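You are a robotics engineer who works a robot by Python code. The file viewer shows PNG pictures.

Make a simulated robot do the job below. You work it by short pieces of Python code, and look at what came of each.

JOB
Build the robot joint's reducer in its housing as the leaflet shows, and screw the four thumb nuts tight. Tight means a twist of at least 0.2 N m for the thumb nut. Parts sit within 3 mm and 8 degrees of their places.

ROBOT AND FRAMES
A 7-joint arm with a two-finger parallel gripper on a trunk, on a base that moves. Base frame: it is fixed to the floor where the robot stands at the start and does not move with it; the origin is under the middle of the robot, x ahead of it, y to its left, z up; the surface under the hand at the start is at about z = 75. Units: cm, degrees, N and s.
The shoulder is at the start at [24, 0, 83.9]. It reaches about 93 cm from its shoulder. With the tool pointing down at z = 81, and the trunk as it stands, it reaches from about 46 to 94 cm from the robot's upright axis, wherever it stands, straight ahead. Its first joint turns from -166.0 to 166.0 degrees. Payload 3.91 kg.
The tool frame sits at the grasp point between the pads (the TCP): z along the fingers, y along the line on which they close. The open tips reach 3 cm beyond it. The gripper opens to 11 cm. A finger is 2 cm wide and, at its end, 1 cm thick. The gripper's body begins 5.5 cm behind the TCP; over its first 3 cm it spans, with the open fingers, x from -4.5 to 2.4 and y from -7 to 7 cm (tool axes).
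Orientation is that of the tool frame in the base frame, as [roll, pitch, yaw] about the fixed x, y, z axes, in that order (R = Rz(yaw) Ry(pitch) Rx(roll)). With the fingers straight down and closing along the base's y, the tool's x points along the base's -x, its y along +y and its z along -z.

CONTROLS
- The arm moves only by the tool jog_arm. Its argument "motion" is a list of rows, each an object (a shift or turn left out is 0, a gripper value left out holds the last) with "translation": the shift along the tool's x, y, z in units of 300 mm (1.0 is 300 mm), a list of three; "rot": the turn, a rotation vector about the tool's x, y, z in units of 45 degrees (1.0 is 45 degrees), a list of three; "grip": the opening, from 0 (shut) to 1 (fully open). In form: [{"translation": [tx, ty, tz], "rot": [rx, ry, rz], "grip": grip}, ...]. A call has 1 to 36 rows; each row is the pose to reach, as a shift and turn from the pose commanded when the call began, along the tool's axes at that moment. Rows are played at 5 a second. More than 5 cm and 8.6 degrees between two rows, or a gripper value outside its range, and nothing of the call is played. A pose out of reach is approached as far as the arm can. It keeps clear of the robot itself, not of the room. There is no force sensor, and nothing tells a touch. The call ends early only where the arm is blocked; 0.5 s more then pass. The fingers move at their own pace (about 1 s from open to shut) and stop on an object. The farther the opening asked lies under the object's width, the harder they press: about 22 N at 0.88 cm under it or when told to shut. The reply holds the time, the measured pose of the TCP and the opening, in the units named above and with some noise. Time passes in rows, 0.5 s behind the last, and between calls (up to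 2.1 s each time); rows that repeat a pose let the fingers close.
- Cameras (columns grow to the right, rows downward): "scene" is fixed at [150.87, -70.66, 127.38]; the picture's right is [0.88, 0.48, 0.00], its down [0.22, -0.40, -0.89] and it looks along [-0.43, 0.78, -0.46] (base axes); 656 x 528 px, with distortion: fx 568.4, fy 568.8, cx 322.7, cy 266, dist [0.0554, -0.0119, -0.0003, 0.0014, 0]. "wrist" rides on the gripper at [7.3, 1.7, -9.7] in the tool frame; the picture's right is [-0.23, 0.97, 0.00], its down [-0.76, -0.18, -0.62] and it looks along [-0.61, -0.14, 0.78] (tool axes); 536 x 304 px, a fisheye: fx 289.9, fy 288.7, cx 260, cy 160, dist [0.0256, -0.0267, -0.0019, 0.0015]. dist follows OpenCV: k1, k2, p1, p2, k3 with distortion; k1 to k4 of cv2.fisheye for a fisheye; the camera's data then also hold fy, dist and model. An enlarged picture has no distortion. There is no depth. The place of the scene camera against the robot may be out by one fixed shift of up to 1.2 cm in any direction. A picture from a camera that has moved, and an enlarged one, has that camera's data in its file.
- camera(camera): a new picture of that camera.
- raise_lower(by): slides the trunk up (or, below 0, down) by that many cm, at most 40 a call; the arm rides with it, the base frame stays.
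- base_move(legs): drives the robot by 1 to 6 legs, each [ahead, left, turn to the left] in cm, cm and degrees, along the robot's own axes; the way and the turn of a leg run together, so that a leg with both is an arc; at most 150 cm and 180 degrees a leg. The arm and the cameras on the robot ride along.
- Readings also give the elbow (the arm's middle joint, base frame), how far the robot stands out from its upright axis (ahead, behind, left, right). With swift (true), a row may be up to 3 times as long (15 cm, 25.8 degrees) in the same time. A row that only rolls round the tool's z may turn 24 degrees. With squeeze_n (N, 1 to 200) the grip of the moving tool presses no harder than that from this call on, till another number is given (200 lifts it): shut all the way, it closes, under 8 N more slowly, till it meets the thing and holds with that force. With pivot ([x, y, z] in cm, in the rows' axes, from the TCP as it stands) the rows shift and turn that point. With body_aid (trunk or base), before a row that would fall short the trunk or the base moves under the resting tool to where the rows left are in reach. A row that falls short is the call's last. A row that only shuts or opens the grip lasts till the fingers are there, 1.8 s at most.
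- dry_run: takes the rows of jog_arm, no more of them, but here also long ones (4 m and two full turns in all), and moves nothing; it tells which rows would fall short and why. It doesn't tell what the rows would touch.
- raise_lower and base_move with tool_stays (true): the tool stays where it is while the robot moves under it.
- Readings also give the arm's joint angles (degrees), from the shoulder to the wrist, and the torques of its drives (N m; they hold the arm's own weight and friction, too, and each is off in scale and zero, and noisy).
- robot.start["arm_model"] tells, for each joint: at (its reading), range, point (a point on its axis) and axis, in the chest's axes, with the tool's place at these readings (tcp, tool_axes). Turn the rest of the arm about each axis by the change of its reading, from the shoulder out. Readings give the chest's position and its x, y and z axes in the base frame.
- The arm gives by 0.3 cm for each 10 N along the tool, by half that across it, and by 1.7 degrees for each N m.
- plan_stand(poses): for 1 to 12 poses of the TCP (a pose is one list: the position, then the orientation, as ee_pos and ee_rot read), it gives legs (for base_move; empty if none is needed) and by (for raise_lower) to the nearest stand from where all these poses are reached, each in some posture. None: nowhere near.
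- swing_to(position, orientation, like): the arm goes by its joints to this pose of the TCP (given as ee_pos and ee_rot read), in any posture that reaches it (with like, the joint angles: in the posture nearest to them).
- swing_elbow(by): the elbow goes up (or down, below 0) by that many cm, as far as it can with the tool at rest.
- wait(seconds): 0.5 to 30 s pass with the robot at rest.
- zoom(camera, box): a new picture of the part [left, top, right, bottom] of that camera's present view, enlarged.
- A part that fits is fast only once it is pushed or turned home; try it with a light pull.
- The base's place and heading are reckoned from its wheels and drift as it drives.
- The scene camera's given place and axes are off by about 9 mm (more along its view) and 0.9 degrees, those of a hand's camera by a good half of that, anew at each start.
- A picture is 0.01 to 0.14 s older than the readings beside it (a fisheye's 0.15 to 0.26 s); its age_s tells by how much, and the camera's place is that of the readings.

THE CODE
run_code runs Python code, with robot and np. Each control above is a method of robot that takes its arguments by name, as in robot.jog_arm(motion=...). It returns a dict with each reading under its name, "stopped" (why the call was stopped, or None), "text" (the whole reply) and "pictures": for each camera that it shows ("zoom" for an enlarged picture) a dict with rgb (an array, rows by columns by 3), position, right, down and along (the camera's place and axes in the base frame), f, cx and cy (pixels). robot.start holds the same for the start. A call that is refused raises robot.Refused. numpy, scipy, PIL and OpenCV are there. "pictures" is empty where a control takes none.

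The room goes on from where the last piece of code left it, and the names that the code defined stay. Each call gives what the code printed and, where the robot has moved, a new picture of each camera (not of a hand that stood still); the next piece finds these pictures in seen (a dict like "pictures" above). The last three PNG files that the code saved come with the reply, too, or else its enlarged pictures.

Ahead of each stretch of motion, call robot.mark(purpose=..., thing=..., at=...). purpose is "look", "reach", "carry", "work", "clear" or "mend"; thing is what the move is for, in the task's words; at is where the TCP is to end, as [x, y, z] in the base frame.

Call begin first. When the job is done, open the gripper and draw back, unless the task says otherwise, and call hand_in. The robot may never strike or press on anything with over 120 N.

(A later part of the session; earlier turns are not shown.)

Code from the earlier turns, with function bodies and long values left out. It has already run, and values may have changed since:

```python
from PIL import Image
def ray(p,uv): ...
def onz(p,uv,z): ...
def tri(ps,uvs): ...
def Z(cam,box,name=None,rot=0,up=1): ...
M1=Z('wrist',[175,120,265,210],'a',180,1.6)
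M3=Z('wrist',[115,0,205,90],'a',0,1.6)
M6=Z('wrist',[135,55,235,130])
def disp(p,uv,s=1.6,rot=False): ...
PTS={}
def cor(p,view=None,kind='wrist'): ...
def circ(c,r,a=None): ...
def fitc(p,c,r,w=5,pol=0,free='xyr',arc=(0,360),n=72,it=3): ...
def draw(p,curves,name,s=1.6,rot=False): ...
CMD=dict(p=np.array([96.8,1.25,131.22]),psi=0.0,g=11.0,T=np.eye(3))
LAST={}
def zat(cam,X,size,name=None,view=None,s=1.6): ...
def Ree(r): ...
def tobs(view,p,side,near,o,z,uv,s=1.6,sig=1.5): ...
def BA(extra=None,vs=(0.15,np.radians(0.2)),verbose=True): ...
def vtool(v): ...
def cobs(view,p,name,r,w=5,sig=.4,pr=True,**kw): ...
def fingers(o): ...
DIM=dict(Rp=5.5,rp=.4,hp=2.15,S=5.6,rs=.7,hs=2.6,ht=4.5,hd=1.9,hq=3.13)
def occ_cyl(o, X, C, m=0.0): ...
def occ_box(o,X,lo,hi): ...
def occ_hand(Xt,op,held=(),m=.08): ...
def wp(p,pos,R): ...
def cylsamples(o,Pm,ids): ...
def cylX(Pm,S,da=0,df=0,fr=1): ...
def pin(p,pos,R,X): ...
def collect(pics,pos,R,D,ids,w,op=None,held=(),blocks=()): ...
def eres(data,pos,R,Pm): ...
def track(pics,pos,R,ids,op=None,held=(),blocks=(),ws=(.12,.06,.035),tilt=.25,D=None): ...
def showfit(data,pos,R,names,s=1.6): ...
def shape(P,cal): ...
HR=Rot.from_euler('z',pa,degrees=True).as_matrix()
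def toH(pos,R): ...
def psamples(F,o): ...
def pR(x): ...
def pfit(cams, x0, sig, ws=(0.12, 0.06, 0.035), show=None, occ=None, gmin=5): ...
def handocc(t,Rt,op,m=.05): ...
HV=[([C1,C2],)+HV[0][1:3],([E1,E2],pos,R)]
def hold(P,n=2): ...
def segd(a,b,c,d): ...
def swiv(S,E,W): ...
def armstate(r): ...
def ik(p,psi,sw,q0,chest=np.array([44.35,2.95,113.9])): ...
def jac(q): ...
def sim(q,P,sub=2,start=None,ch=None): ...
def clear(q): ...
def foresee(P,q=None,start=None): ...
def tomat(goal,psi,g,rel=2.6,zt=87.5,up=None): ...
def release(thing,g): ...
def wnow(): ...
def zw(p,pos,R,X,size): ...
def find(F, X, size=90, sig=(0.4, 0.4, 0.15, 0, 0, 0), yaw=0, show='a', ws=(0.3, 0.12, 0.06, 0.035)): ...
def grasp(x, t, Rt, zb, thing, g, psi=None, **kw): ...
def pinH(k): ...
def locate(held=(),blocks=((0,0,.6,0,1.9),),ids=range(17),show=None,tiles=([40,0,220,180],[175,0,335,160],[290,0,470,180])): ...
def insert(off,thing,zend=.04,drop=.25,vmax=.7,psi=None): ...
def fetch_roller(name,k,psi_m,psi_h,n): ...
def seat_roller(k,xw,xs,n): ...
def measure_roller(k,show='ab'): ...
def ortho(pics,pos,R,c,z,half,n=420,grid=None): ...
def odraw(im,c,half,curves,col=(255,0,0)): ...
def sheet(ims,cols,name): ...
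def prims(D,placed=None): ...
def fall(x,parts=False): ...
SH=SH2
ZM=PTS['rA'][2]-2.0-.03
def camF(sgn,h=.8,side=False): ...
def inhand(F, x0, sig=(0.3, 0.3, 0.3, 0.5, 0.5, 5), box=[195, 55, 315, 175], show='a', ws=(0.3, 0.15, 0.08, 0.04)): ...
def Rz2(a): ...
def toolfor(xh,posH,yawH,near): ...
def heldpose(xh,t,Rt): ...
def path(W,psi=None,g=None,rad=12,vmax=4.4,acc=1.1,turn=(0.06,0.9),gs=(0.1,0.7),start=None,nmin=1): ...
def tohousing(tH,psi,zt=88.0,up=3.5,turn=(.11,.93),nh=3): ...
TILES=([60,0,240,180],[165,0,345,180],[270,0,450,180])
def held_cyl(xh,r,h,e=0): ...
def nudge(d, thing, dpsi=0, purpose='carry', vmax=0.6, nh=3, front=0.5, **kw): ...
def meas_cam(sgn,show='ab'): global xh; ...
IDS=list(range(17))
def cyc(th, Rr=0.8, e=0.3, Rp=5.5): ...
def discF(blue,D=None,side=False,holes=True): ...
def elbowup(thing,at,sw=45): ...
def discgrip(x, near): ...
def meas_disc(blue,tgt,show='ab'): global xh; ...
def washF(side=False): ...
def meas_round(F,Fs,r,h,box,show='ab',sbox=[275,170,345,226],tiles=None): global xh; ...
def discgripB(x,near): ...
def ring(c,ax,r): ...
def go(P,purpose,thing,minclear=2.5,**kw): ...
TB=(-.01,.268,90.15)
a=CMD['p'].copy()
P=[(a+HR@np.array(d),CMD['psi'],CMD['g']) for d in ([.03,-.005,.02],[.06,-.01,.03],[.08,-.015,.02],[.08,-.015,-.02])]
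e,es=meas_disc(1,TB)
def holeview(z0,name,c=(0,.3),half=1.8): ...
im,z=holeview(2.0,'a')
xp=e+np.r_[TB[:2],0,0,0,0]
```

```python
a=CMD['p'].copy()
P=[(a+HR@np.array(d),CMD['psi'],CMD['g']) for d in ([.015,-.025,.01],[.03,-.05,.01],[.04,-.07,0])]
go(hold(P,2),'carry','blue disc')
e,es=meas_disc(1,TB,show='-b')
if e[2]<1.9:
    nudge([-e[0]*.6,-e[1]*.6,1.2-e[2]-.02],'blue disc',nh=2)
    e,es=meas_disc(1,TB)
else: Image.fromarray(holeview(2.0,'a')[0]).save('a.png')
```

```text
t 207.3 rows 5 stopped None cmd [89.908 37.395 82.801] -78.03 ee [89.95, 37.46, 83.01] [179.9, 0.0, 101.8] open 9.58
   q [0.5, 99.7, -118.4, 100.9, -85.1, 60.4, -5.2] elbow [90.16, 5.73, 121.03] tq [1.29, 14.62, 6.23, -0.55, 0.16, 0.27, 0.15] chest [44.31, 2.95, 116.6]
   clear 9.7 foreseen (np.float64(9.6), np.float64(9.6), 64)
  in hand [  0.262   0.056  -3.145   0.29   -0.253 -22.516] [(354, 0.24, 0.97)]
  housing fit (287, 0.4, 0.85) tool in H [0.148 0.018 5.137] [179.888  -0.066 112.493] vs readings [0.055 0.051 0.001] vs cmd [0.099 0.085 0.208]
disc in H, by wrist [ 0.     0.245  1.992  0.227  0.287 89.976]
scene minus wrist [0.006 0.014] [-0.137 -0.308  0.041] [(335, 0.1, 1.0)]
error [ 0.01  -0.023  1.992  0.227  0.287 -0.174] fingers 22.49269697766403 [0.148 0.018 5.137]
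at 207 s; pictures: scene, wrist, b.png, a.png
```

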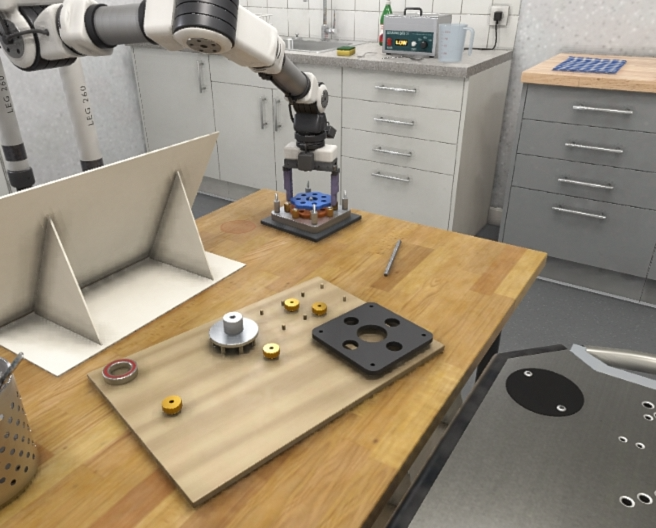

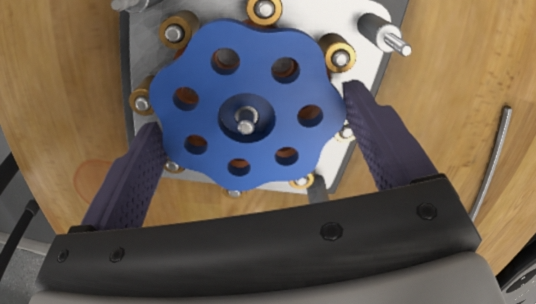

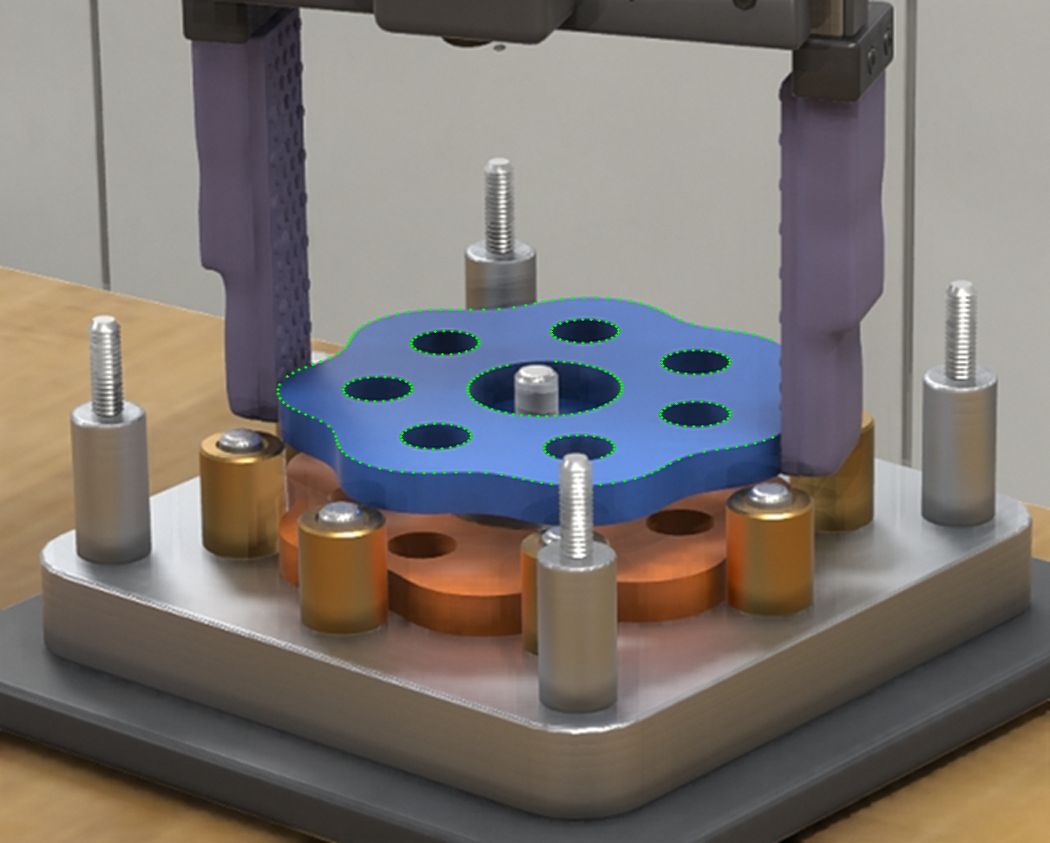

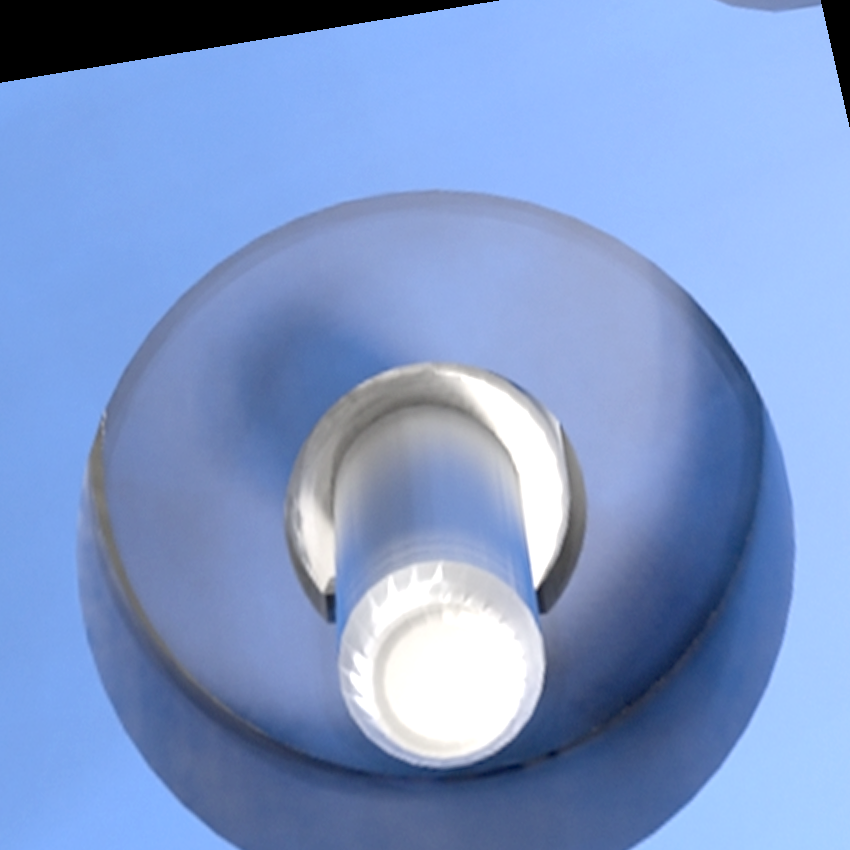

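```python
a=CMD['p'].copy()
P=[(a+HR@np.array(d),CMD['psi'],CMD['g']) for d in ([.02,.008,0],[.04,.016,0],[.055,.022,0])]
go(hold(P,2),'carry','blue disc')
e,es=meas_disc(1,TB,show='-b')
if e[2]<1.9:
    nudge([-e[0]*.6,-e[1]*.6,1.2-e[2]-.02],'blue disc',nh=2)
    e,es=meas_disc(1,TB)
else: Image.fromarray(holeview(2.0,'a')[0]).save('a.png')
```

```text
t 208.4 rows 5 stopped None cmd [89.966 37.406 82.801] -78.03 ee [89.97, 37.48, 82.65] [-179.9, -0.1, 101.8] open 9.58
   q [0.4, 99.3, -118.5, 100.4, -84.9, 60.4, -5.6] elbow [90.29, 5.79, 120.58] tq [0.74, 16.69, 7.47, -1.29, -0.22, 0.28, 0.08] chest [44.33, 2.96, 116.59]
   clear 9.5 foreseen (np.float64(9.7), np.float64(9.7), 64)
  in hand [  0.262   0.057  -3.147   0.32   -0.262 -22.506] [(357, 0.22, 0.96)]
  housing fit (288, 0.42, 0.86) tool in H [0.235 0.021 4.873] [-179.84    -0.03   112.518] vs readings [0.087 0.081 0.234] vs cmd [ 0.127  0.06  -0.056]
disc in H, by wrist [ 0.073  0.239  1.727  0.085  0.555 90.011]
scene minus wrist [0.009 0.014] [-0.171 -0.371 -0.05 ] [(328, 0.09, 0.99)]
error [ 0.083 -0.029  1.727  0.085  0.555 -0.139] fingers 22.517715648067206 [0.235 0.021 4.873]
t 209.4 rows 4 stopped None cmd [89.921 37.432 82.254] -78.03 ee [90.04, 37.35, 82.16] [-179.9, 0.0, 101.8] open 9.58
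   q [0.2, 98.9, -119.0, 100.1, -85.4, 60.1, -5.3] elbow [90.08, 5.81, 120.31] tq [0.8, 16.47, 8.05, -0.77, -0.02, -0.02, 0.04] chest [44.34, 2.96, 116.59]
   clear 9.2 foreseen (np.float64(9.2), np.float64(9.2), 64)
  in hand [  0.265   0.054  -3.138   0.33   -0.312 -22.545] [(337, 0.29, 0.96)]
  housing fit (296, 0.36, 0.84) tool in H [0.229 0.028 4.369] [-179.846    0.038  112.412] vs readings [-0.11   0.133  0.071] vs cmd [ 0.169  0.042 -0.014]
disc in H, by wrist [ 0.071  0.247  1.231  0.068  0.552 89.866]
scene minus wrist [0.007 0.028] [-0.184 -0.419  0.121] [(306, 0.1, 0.96)]
error [ 0.081 -0.021  1.231  0.068  0.552 -0.284] fingers 22.412219967440986 [0.229 0.028 4.369]
at 209 s; pictures: scene, wrist, a.png, b.png
```

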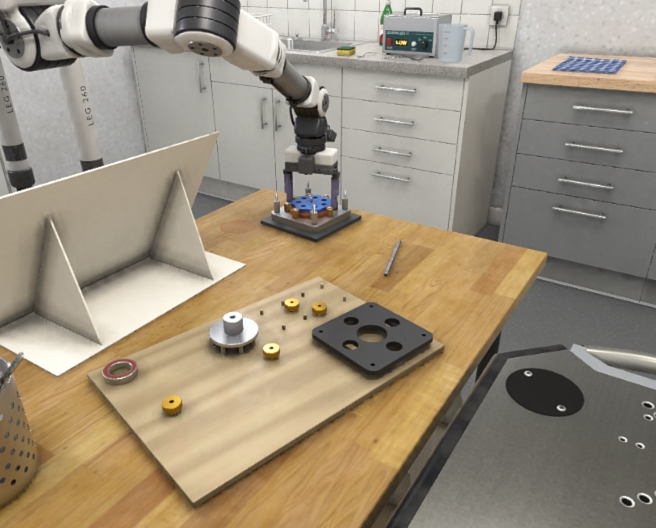

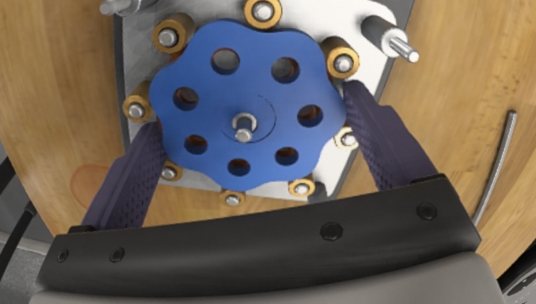

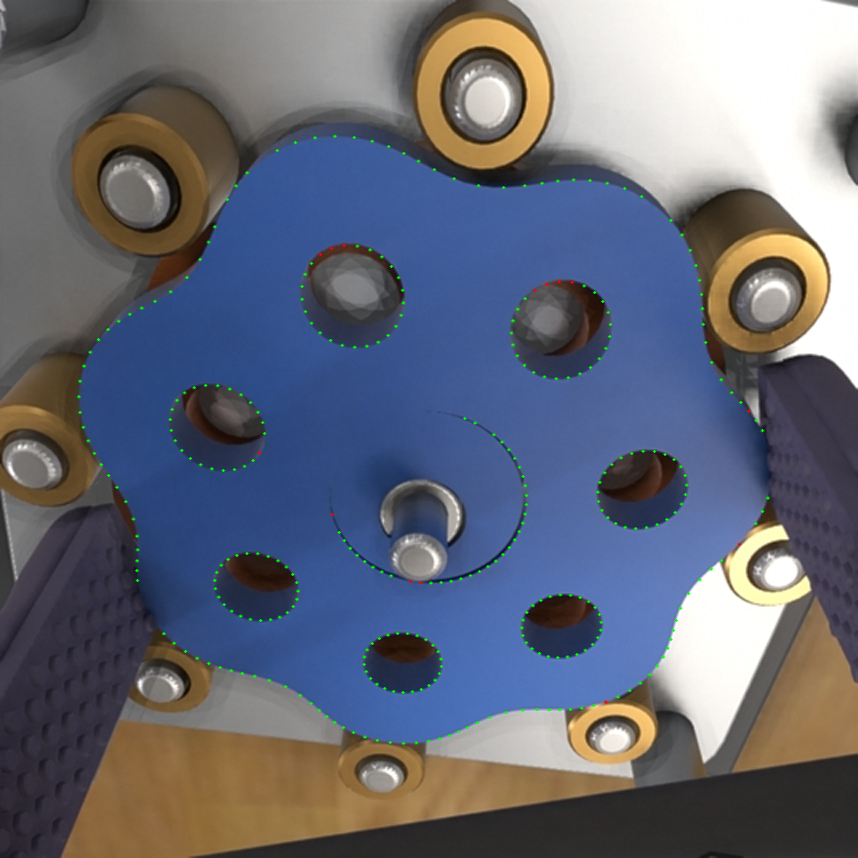

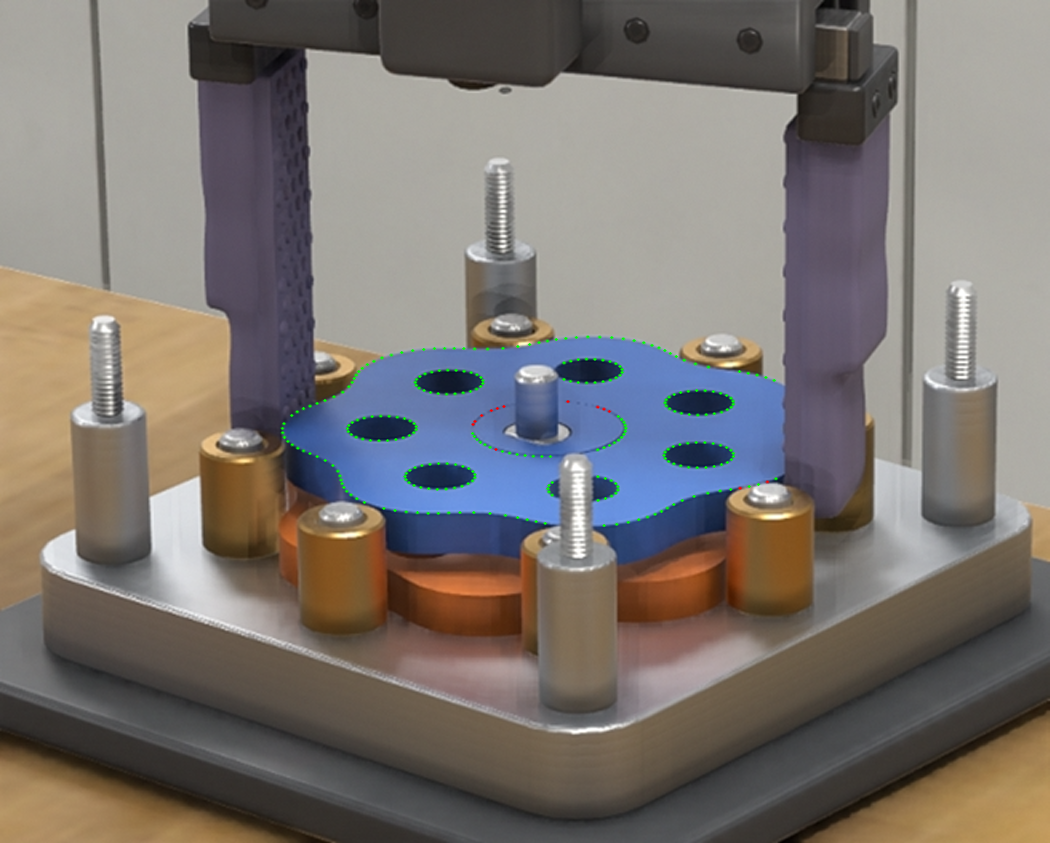

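```python
release('blue disc',10.6)
zh=zat('scene',PTS['hub']-[0,0,2.5],80);q=cor(zh,'S');c=PTS['hub'].copy()
top=fitc(q,c,1.44,free='xyr',w=4)[0];print('top',top,'hole',fitc(q,top[:3],.48,w=3,free='r')[0])
a0=np.degrees(np.arctan2(*(q['position']-c)[1::-1]));print(a0)
draw(q,[circ(top,1.44),circ(top-[0,0,.06,0],1.5),circ(top-[0,0,2.5,0],1.5),circ(top-[0,0,2.5,0],3.7),circ(top-[0,0,3.,0],3.7),circ(top-[0,0,5,0],3.1)],'a')
```

```text
top [103.988 -12.238  81.102   1.437] hole [103.988 -12.238  81.102   0.419]
-51.01871558740818
at 210 s; pictures: scene, wrist, a.png
```

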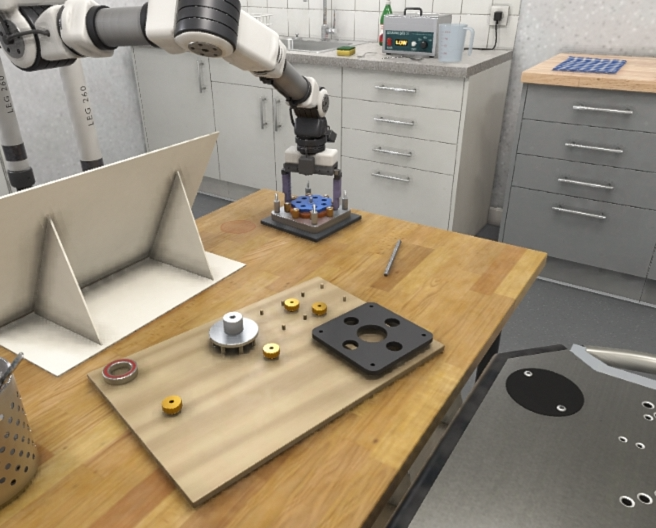

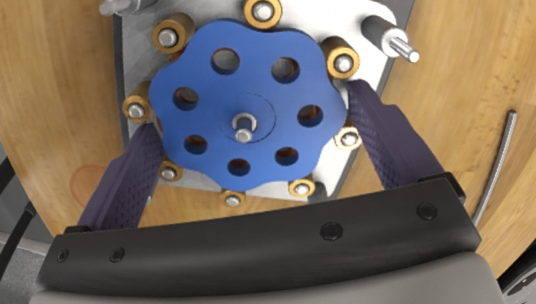

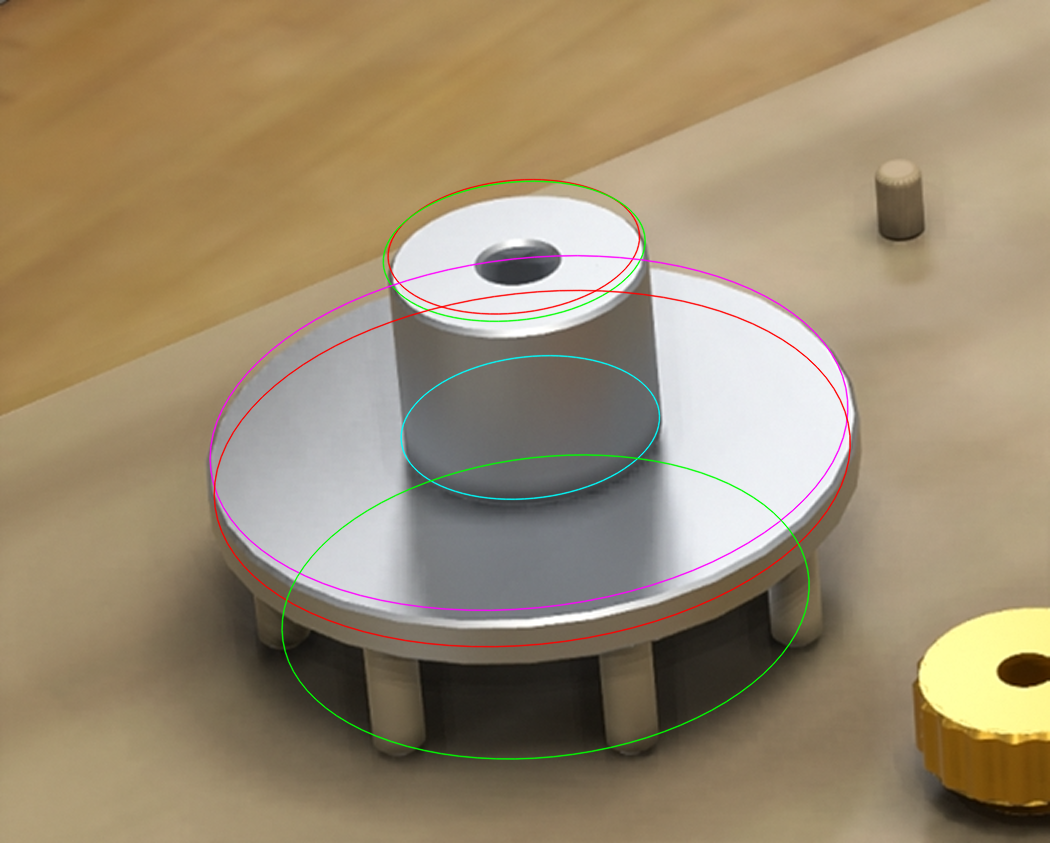

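```python
w1,w2=cor(M1,'W1'),cor(M3,'W2')
c,err=tri([q,w2,w1],[disp(zh,(518,262)),disp(M3,(811,540)),disp(M1,(142,524),1.6,True)]);print(c,err)
top=fitc(q,c,1.44,free='xyr',w=3)[0];print('top',top)
fl=fitc(q,top[:3]-[0,0,2.5],3.76,free='zr',w=6,arc=[(a0+100,a0+150),(a0+210,a0+262)])[0];print('flange far rim',fl)
print('flange low rim',fitc(q,top[:3]-[0,0,3.],3.76,free='zr',w=6,arc=(a0-80,a0+80)),'boss foot',fitc(q,top[:3]-[0,0,2.4],1.5,free='z',w=6,arc=(a0-70,a0+70)))
print('from above',fitc(w2,top[:3]-[0,0,2.45],3.75,free='xyr',w=4,pol=-1,arc=(-110,20)),fitc(cor(M6,'W2'),top[:3]-[0,0,2.45],3.75,free='xyr',w=4,pol=-1,arc=(-100,100)))
for uv in [(283,630),(396,700),(630,700),(797,610)]:
    d=ray(q,disp(zh,uv))[0];o=q['position'];f=o[:2]-top[:2];A_=d[:2]@d[:2];B_=d[:2]@f;t_=(-B_-np.sqrt(max(0,B_*B_-A_*(f@f-3.1**2))))/A_;X=o+t_*d;print(X,np.degrees(np.arctan2(*(X[:2]-top[:2])[::-1]))%(360/7))
for uv in [(399,755),(633,755)]: print('pin end',onz(q,disp(zh,uv),ZM)[0],np.linalg.norm(onz(q,disp(zh,uv),ZM)[0][:2]-top[:2]))
```

```text
[104.06  -12.286  80.938] [0.015484517359726896, 0.04163179914692635, 0.0375279853428305]
top [104.072 -12.3    80.938   1.433]
flange far rim [104.072 -12.3    78.54    3.719]
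flange low rim (array([104.072, -12.3  ,  77.988,   3.776]), 0.20756026678767026, 0.9722222222222222) boss foot (array([104.072, -12.3  ,  78.512,   1.5  ]), 0.6607796348011675, 0.5)
from above (array([104.064, -12.293,  78.488,   3.726]), 0.09511333875533895, 0.8055555555555556) (array([104.05 , -12.296,  78.488,   3.737]), 0.10540541285021837, 1.0)
[101.743 -14.349  76.276] 15.6268552168644
[104.231 -15.396  76.783] 15.78707393499758
[106.588 -14.111  76.758] 15.684004352983592
[107.046 -11.425  76.486] 16.38144760437743
pin end [104.259 -15.476  76.069] 3.181427330929923
pin end [106.645 -14.214  76.069] 3.206388668216716
at 210 s; pictures: none, as the robot has not moved
```

```python
HUBH=4.87;YHUB=15.7
def hubF(): return [('c',1.435,HUBH,'all',0),('c',.48,HUBH,'all',0),('c',3.725,HUBH-2.42,'near',0),('c',1.5,HUBH-2.42,'near',0)]
def hubS(o=None):
    F=[('c',3.78,1.92,'near',0),('c',3.725,HUBH-2.42,'far',0),('s',1.5,2.6,4.7)]
    return F+[('s',.3,.15,1.8,3.1*np.cos(a),3.1*np.sin(a)) for a in np.arange(7)*2*np.pi/7]
PTS['hub']=top[:3].copy()
goal=np.r_[top[:2],top[2]+3+1.2]-[.05,0,0]
P=hold(tomat(goal,-90,4.4,rel=None,zt=88.5),1);print(foresee(P+path([goal-[0,0,3.3]],start=P[-1])))
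go(P,'reach','output hub')
x,t,Rt,st=find(hubF(),top[:3]-[0,0,HUBH],size=170,sig=(.4,.4,.3,0,0,0))
zs=Z('scene',[268,172,352,239]);Pm=prims(DIM)
def ocH(o,X):
    m=np.zeros(len(X),bool)
    for C in Pm: m|=occ_cyl(o,X,C,.06)&(C[4]>X[:,2]-.2)
    return m
XB,s_=pfit([(zs,*SH,discF(1),1)],[.07,.25,1.2,0,0,90],[.1,.1,.005,.5,.5,1],occ=ocH,show='b');print('blue disc',XB,s_)
```

```text
(np.float64(8.5), np.float64(8.5), 59, array([  57.,  101., -123.,   94.,  -80.,   57.,  -58.]))
t 214.5 rows 21 stopped None cmd [104.022 -12.3    85.138] -90.0 ee [103.98, -12.31, 85.38] [-179.9, 0.2, 90.1] open 4.39
   q [58.2, 104.2, -120.1, 96.7, -77.6, 59.4, -58.9] elbow [75.52, -25.39, 123.63] tq [0.63, 17.63, 8.16, -1.36, -0.02, -0.03, 0.06] chest [44.22, 2.96, 116.4]
   clear 10.7 foreseen (np.float64(9.5), np.float64(10.5), 59)
  found [104.094 -12.308  76.035   0.      0.      0.   ] [(131, 0.23, 0.97)] vs map [ 0.022 -0.008 -0.034] tool [103.917 -12.338  85.246] tool-cmd [-0.105 -0.038  0.108]
blue disc [ 0.081  0.244  1.2   -0.055 -0.028 89.983] [(324, 0.09, 0.99)]
at 215 s; pictures: scene, wrist, a.png, b.png
```

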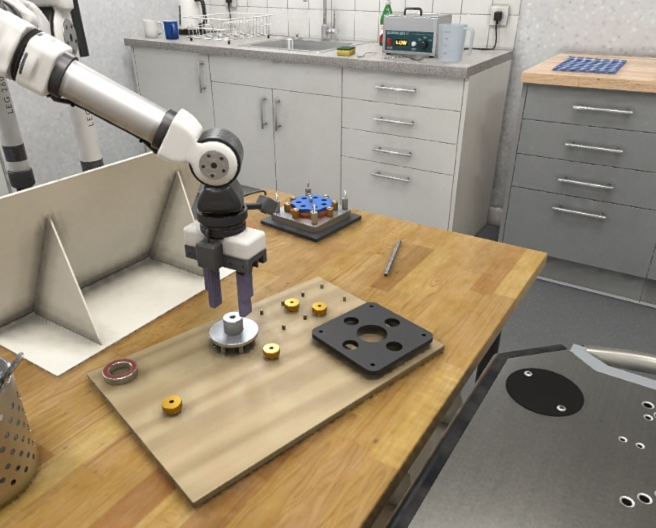

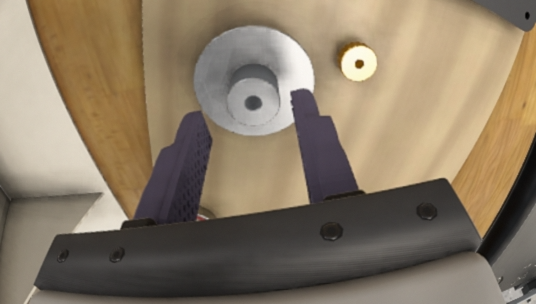

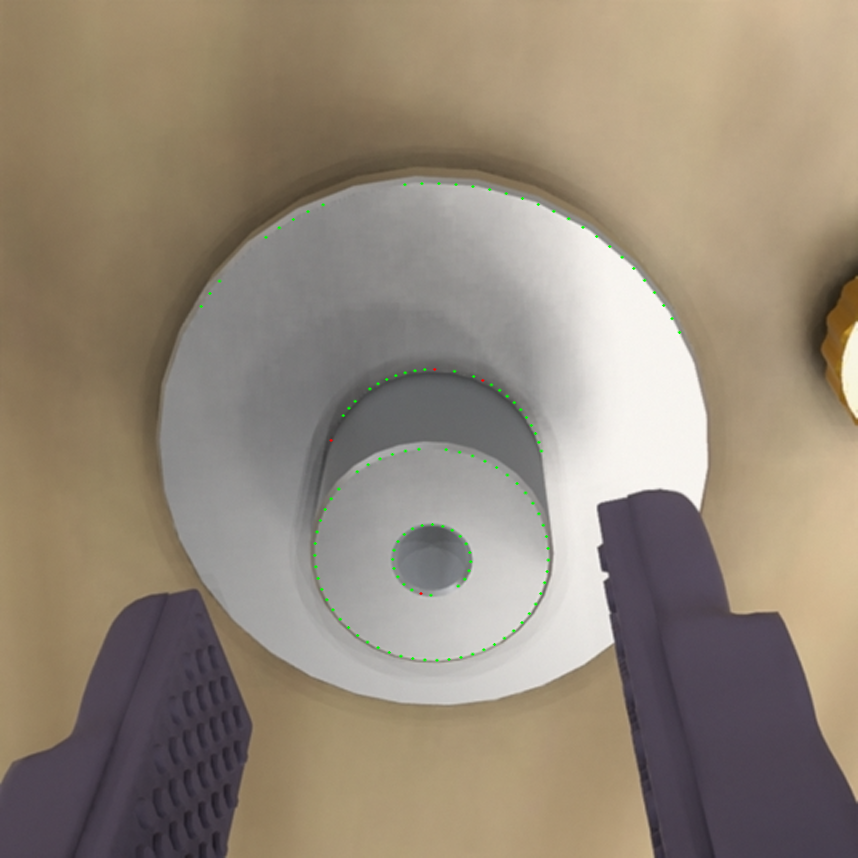

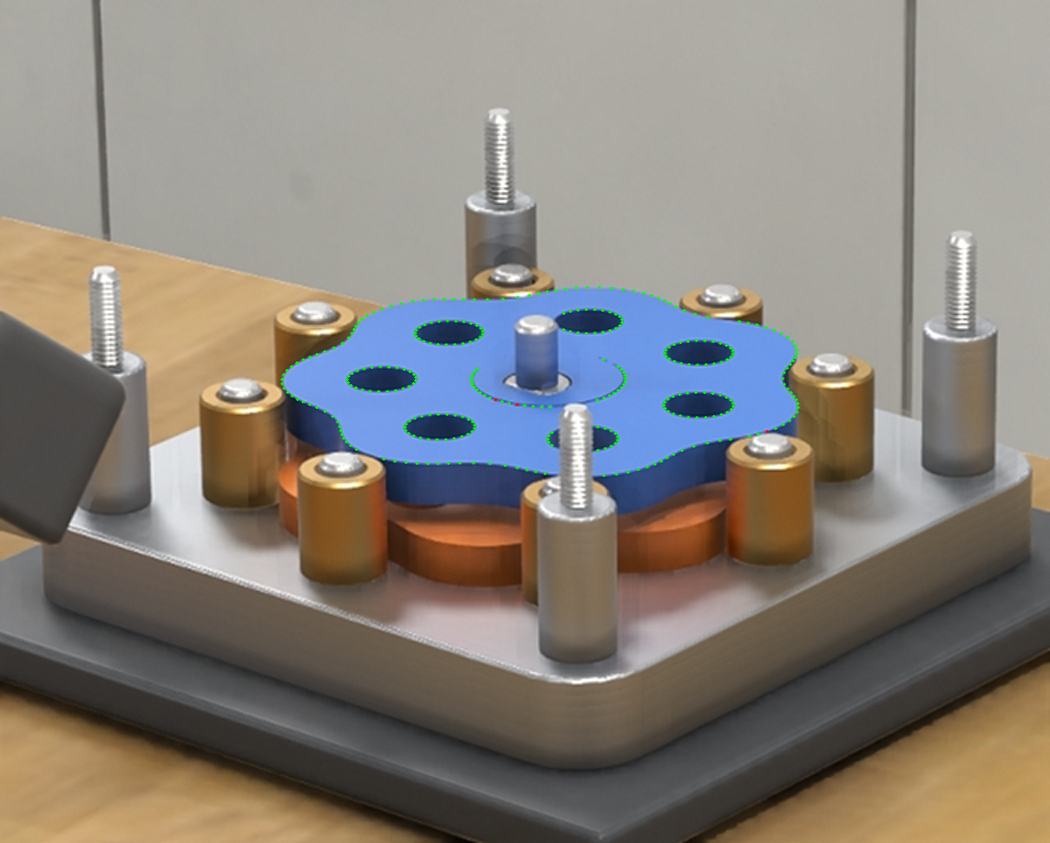

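```python
def hubF(): return [('c',1.435,HUBH,'all',0),('c',.48,HUBH,'all',0),('c',3.78,2.39,'far',0),('c',3.78,1.97,'near',0),('c',1.5,HUBH-2.42,'near',0)]
grasp(x,t,Rt,5.9,'output hub',2.0)
yt=LAST['ee_rot'][2];HB=[165,15,335,185]
xh=inhand(hubF(),[0,0,-5.9,0,0,YHUB-yt],box=HB,sig=(.3,.3,.3,.5,.5,0),show='c')
assert 2.75<LAST['opening']<3.05
YT=-90+2*360/7+.08
OFFH=np.array([.15,.05,0.])
tH,psi=toolfor(xh,[0.01,0,3.7],YT,-100);print(tH,psi)
go(tohousing(tH,psi,zt=90.8),'carry','output hub')
BLK=[(0,0,.4,0,3.2),(0,0,4.9,0,2.0)]
def meas_hub(show='ab'):
    global xh
    xh=inhand(hubF(),xh,box=HB,sig=(.3,.3,.3,1,1,0),show=show[0],ws=(.2,.1,.06,.04))
    c=xh[:3];p,pos,R,t,Rt,st=locate([(c[0],-c[1],3.8,-c[2]-2.45,-c[2]-1.9),(c[0],-c[1],3.4,-c[2]-1.9,-c[2])],tiles=TILES,blocks=BLK,ids=IDS);xp=heldpose(xh,t,Rt);print('hub in H, by wrist',xp)
    zs=Z('scene',[275,165,345,221]);hoc=handocc(t,Rt,LAST['opening'],.03);Pm=prims(DIM)
    def oc(o,X):
        m=hoc(o,X)|ocH(o,X)|occ_cyl(o,X,(0,0,4.9,0,2.0))|((X[:,2]<xp[2]+1.85)&occ_cyl(o,X,(xp[0],xp[1],3.8,xp[2]+1.9,xp[2]+2.45),.03))
        return m
    xs,s2=pfit([(zs,*SH,hubS(),1)],xp,[.05,.05,.05,0,0,2],occ=oc,show=show[1],ws=(.12,.08,.05));print('scene minus wrist',SH[1][:2]@(xs[:3]-xp[:3]),'yaw',xs[5],'want',YT,s2)
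    return xp,xs
xp,xs=meas_hub()
```

```text
t 216.6 rows 7 stopped None cmd [104.216 -12.237  81.827] -90.0 ee [104.27, -12.24, 81.9] [-179.9, 0.2, 90.1] open 2.91
   q [56.6, 100.9, -122.5, 94.4, -80.0, 57.4, -58.4] elbow [76.6, -25.12, 121.79] tq [1.17, 18.39, 7.53, -1.54, 0.02, -0.22, 0.06] chest [44.22, 2.96, 116.4]
   clear 8.5 foreseen (np.float64(8.5), np.float64(8.5), 59)
  in hand [ -0.219   0.2    -6.054   1.263   0.192 -74.4  ] [(117, 0.5, 0.75)]
[0.22  0.209 9.754] -103.48477478138554
t 221.2 rows 22 stopped None cmd [89.963 37.604 87.626] -103.48 ee [90.23, 37.54, 87.58] [179.9, 0.1, 76.4] open 2.91
   q [1.8, 104.0, -114.5, 102.4, -80.5, 63.8, 18.9] elbow [89.8, 5.04, 123.28] tq [0.51, 16.88, 8.63, -1.42, 0.06, 0.08, 0.12] chest [44.38, 2.9, 116.23]
   clear 12.4 foreseen (np.float64(8.8), np.float64(12.8), 62)
  in hand [ -0.227   0.131  -6.008   1.064   0.767 -74.4  ] [(119, 0.51, 0.83)]
  housing fit (418, 0.41, 0.81) tool in H [0.307 0.247 9.58 ] [179.846   0.332  87.558] vs readings [-0.11   0.072 -0.174] vs cmd [ 0.243  0.071 -0.174]
hub in H, by wrist [ 0.181 -0.009  3.573 -1.059  0.957 13.146]
scene minus wrist [ 0.127 -0.133] yaw 9.398068296636744 want 12.937142857142861 [(55, 0.48, 0.85)]
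at 221 s; pictures: scene, wrist, c.png, a.png, b.png
```

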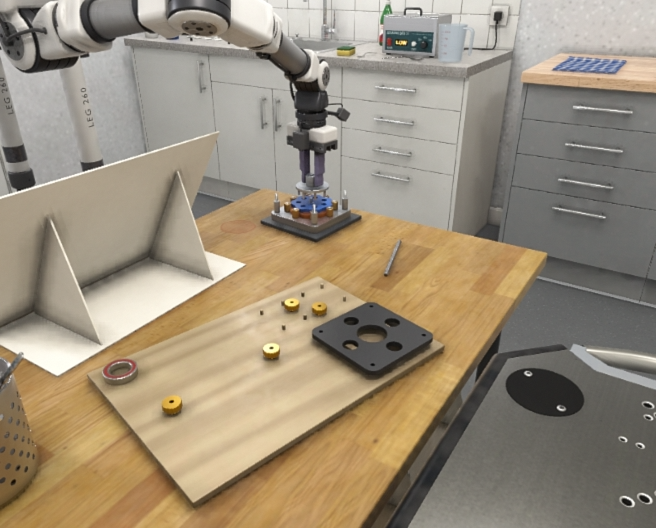

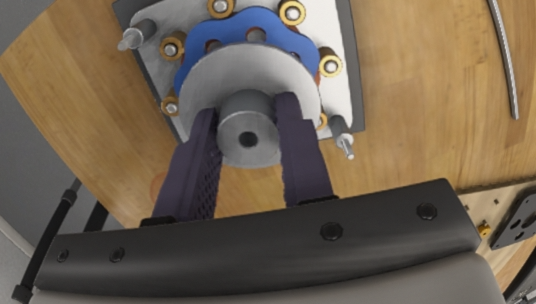

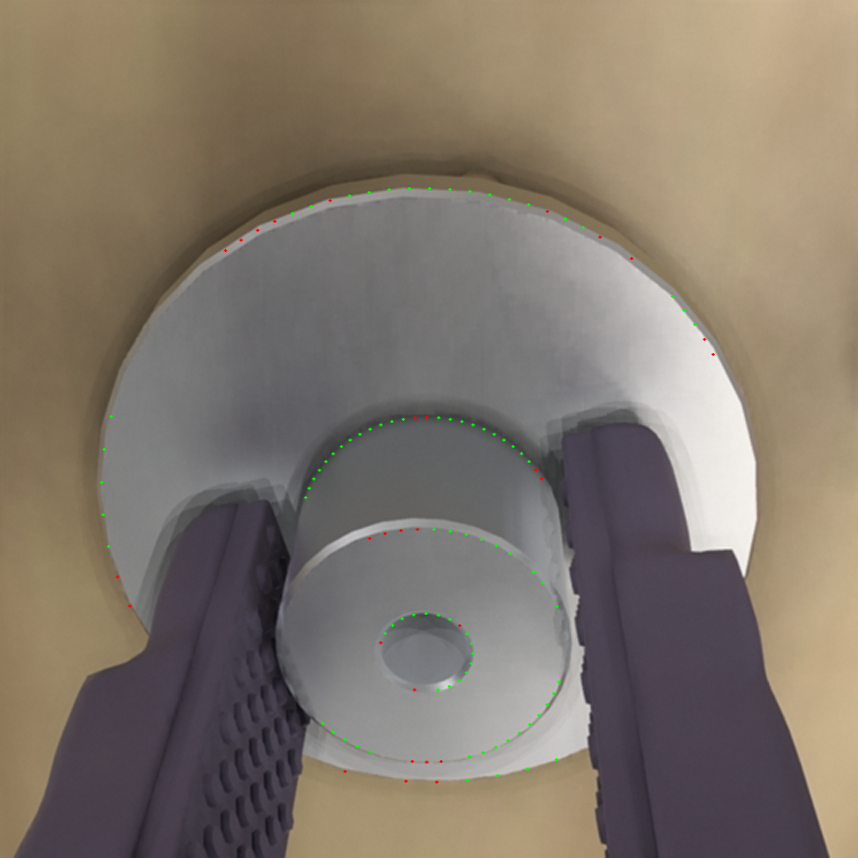

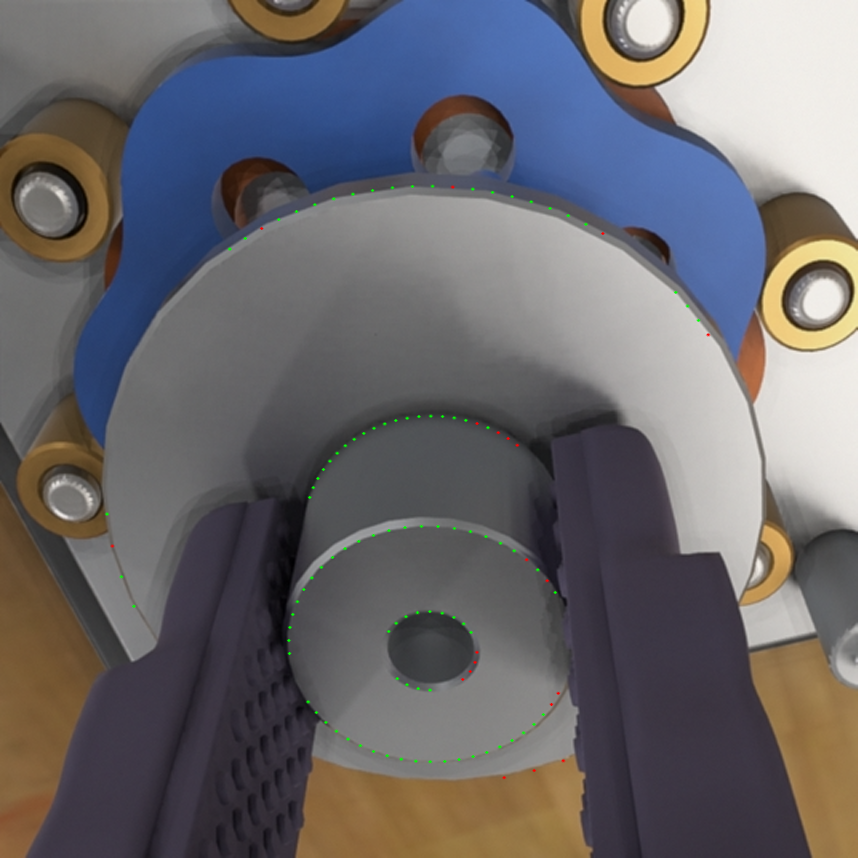

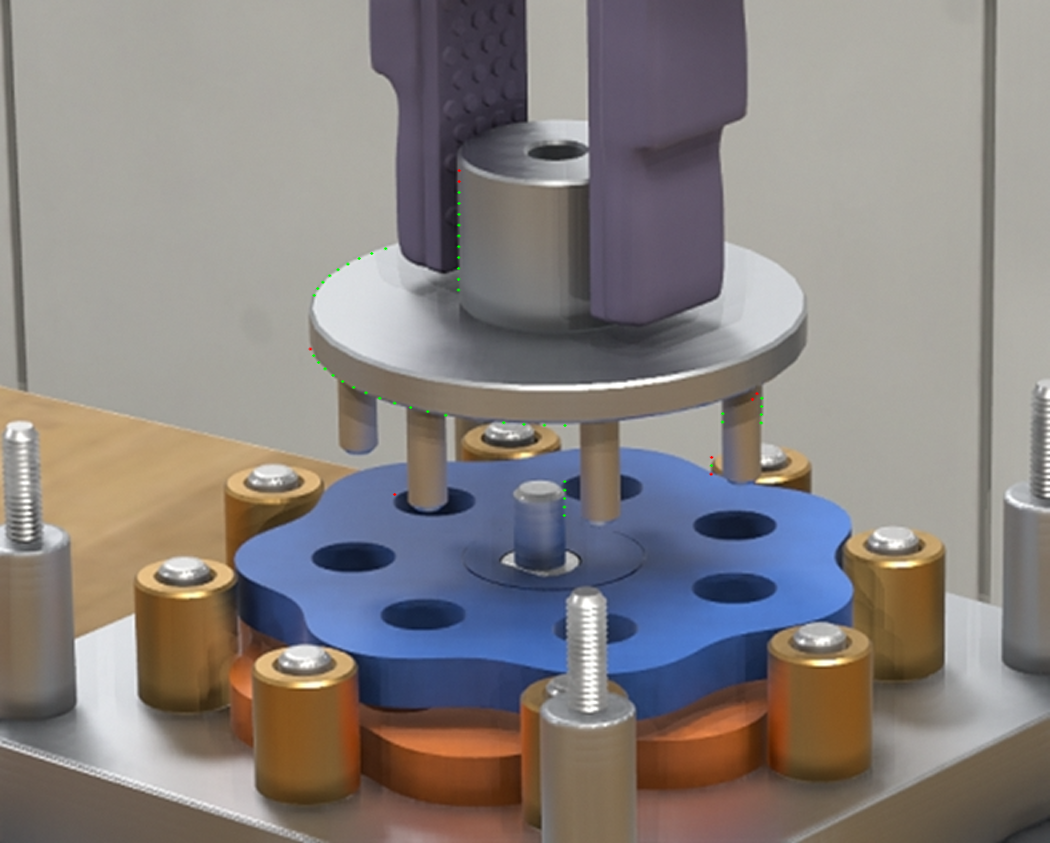

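```python
zs=Z('scene',[270,160,350,225],'a',0,1.6); zwr=Z('wrist',[140,0,360,200],'b',0,1.6); print(zs['rgb'].shape,zwr['rgb'].shape)
```

```text
(527, 656, 3) (536, 536, 3)
at 221 s; pictures: a.png, b.png
```

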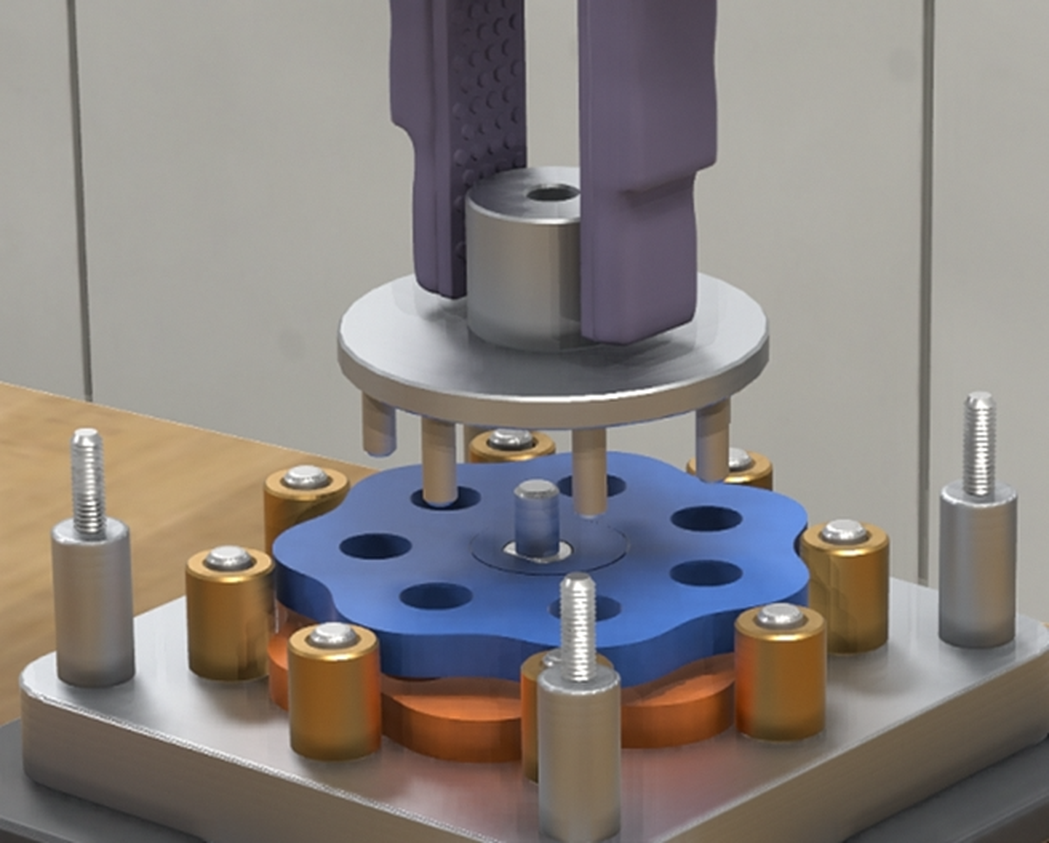

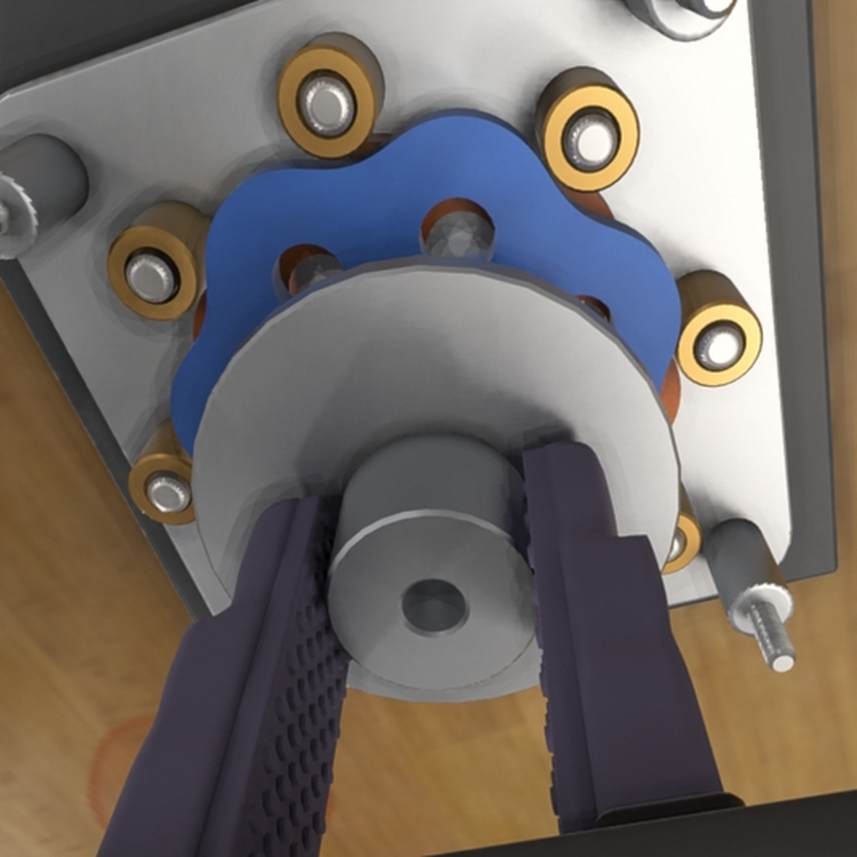

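```python
def hubF(): return [('c',1.435,HUBH,'all',0),('c',.48,HUBH,'far',0),('c',3.78,2.39,'far',0),('c',3.75,2.42,'near',0)]
x0=np.array([-.1,.03,-5.9,0,0,-74.4])
xa=inhand(hubF(),x0,box=HB,sig=(.3,.3,.3,0,0,0),show='a',ws=(.15,.1,.06,.04))
xb=inhand(hubF(),xa,box=HB,sig=(.3,.3,.3,1,1,0),show='-',ws=(.06,.04))
c=xa[:3];p,pos,R,t,Rt,st=locate([(c[0],-c[1],3.8,-c[2]-2.45,-c[2]-1.9),(c[0],-c[1],3.4,-c[2]-1.9,-c[2])],tiles=TILES,blocks=BLK,ids=IDS);xp=heldpose(xa,t,Rt);print('hub in H, by wrist',xp,heldpose(xb,t,Rt))
zs=Z('scene',[275,165,345,221]);hoc=handocc(t,Rt,LAST['opening'],.03)
def oc(o,X):
    return hoc(o,X)|ocH(o,X)|occ_cyl(o,X,(0,0,4.9,0,2.0))|((X[:,2]<xp[2]+1.85)&occ_cyl(o,X,(xp[0],xp[1],3.8,xp[2]+1.9,xp[2]+2.45),.03))
xs,s2=pfit([(zs,*SH,hubS(),1)],xp,[.1,.1,.1,0,0,3],occ=oc,show='b',ws=(.2,.12,.08,.05));print(xs,'scene minus wrist',SH[1][:2]@(xs[:3]-xp[:3]),'yaw',xs[5],'want',YT,s2)
```

```text
in hand [ -0.022   0.05   -5.844   0.      0.    -74.4  ] [(77, 0.62, 0.71)]
  in hand [ -0.05    0.049  -5.867   0.028   0.503 -74.4  ] [(83, 0.43, 0.82)]
  housing fit (414, 0.41, 0.81) tool in H [0.309 0.248 9.579] [179.855   0.342  87.555] vs readings [-0.106  0.074 -0.178] vs cmd [ 0.245  0.071 -0.176]
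hub in H, by wrist [ 0.272  0.193  3.735 -0.348 -0.131 13.155] [ 0.271  0.164  3.712 -0.849 -0.081 13.154]
[ 0.318  0.158  3.72  -0.348 -0.131 12.574] scene minus wrist [0.014 0.039] yaw 12.574052331280273 want 12.937142857142861 [(137, 0.33, 0.9)]
at 221 s; pictures: a.png, b.png
```

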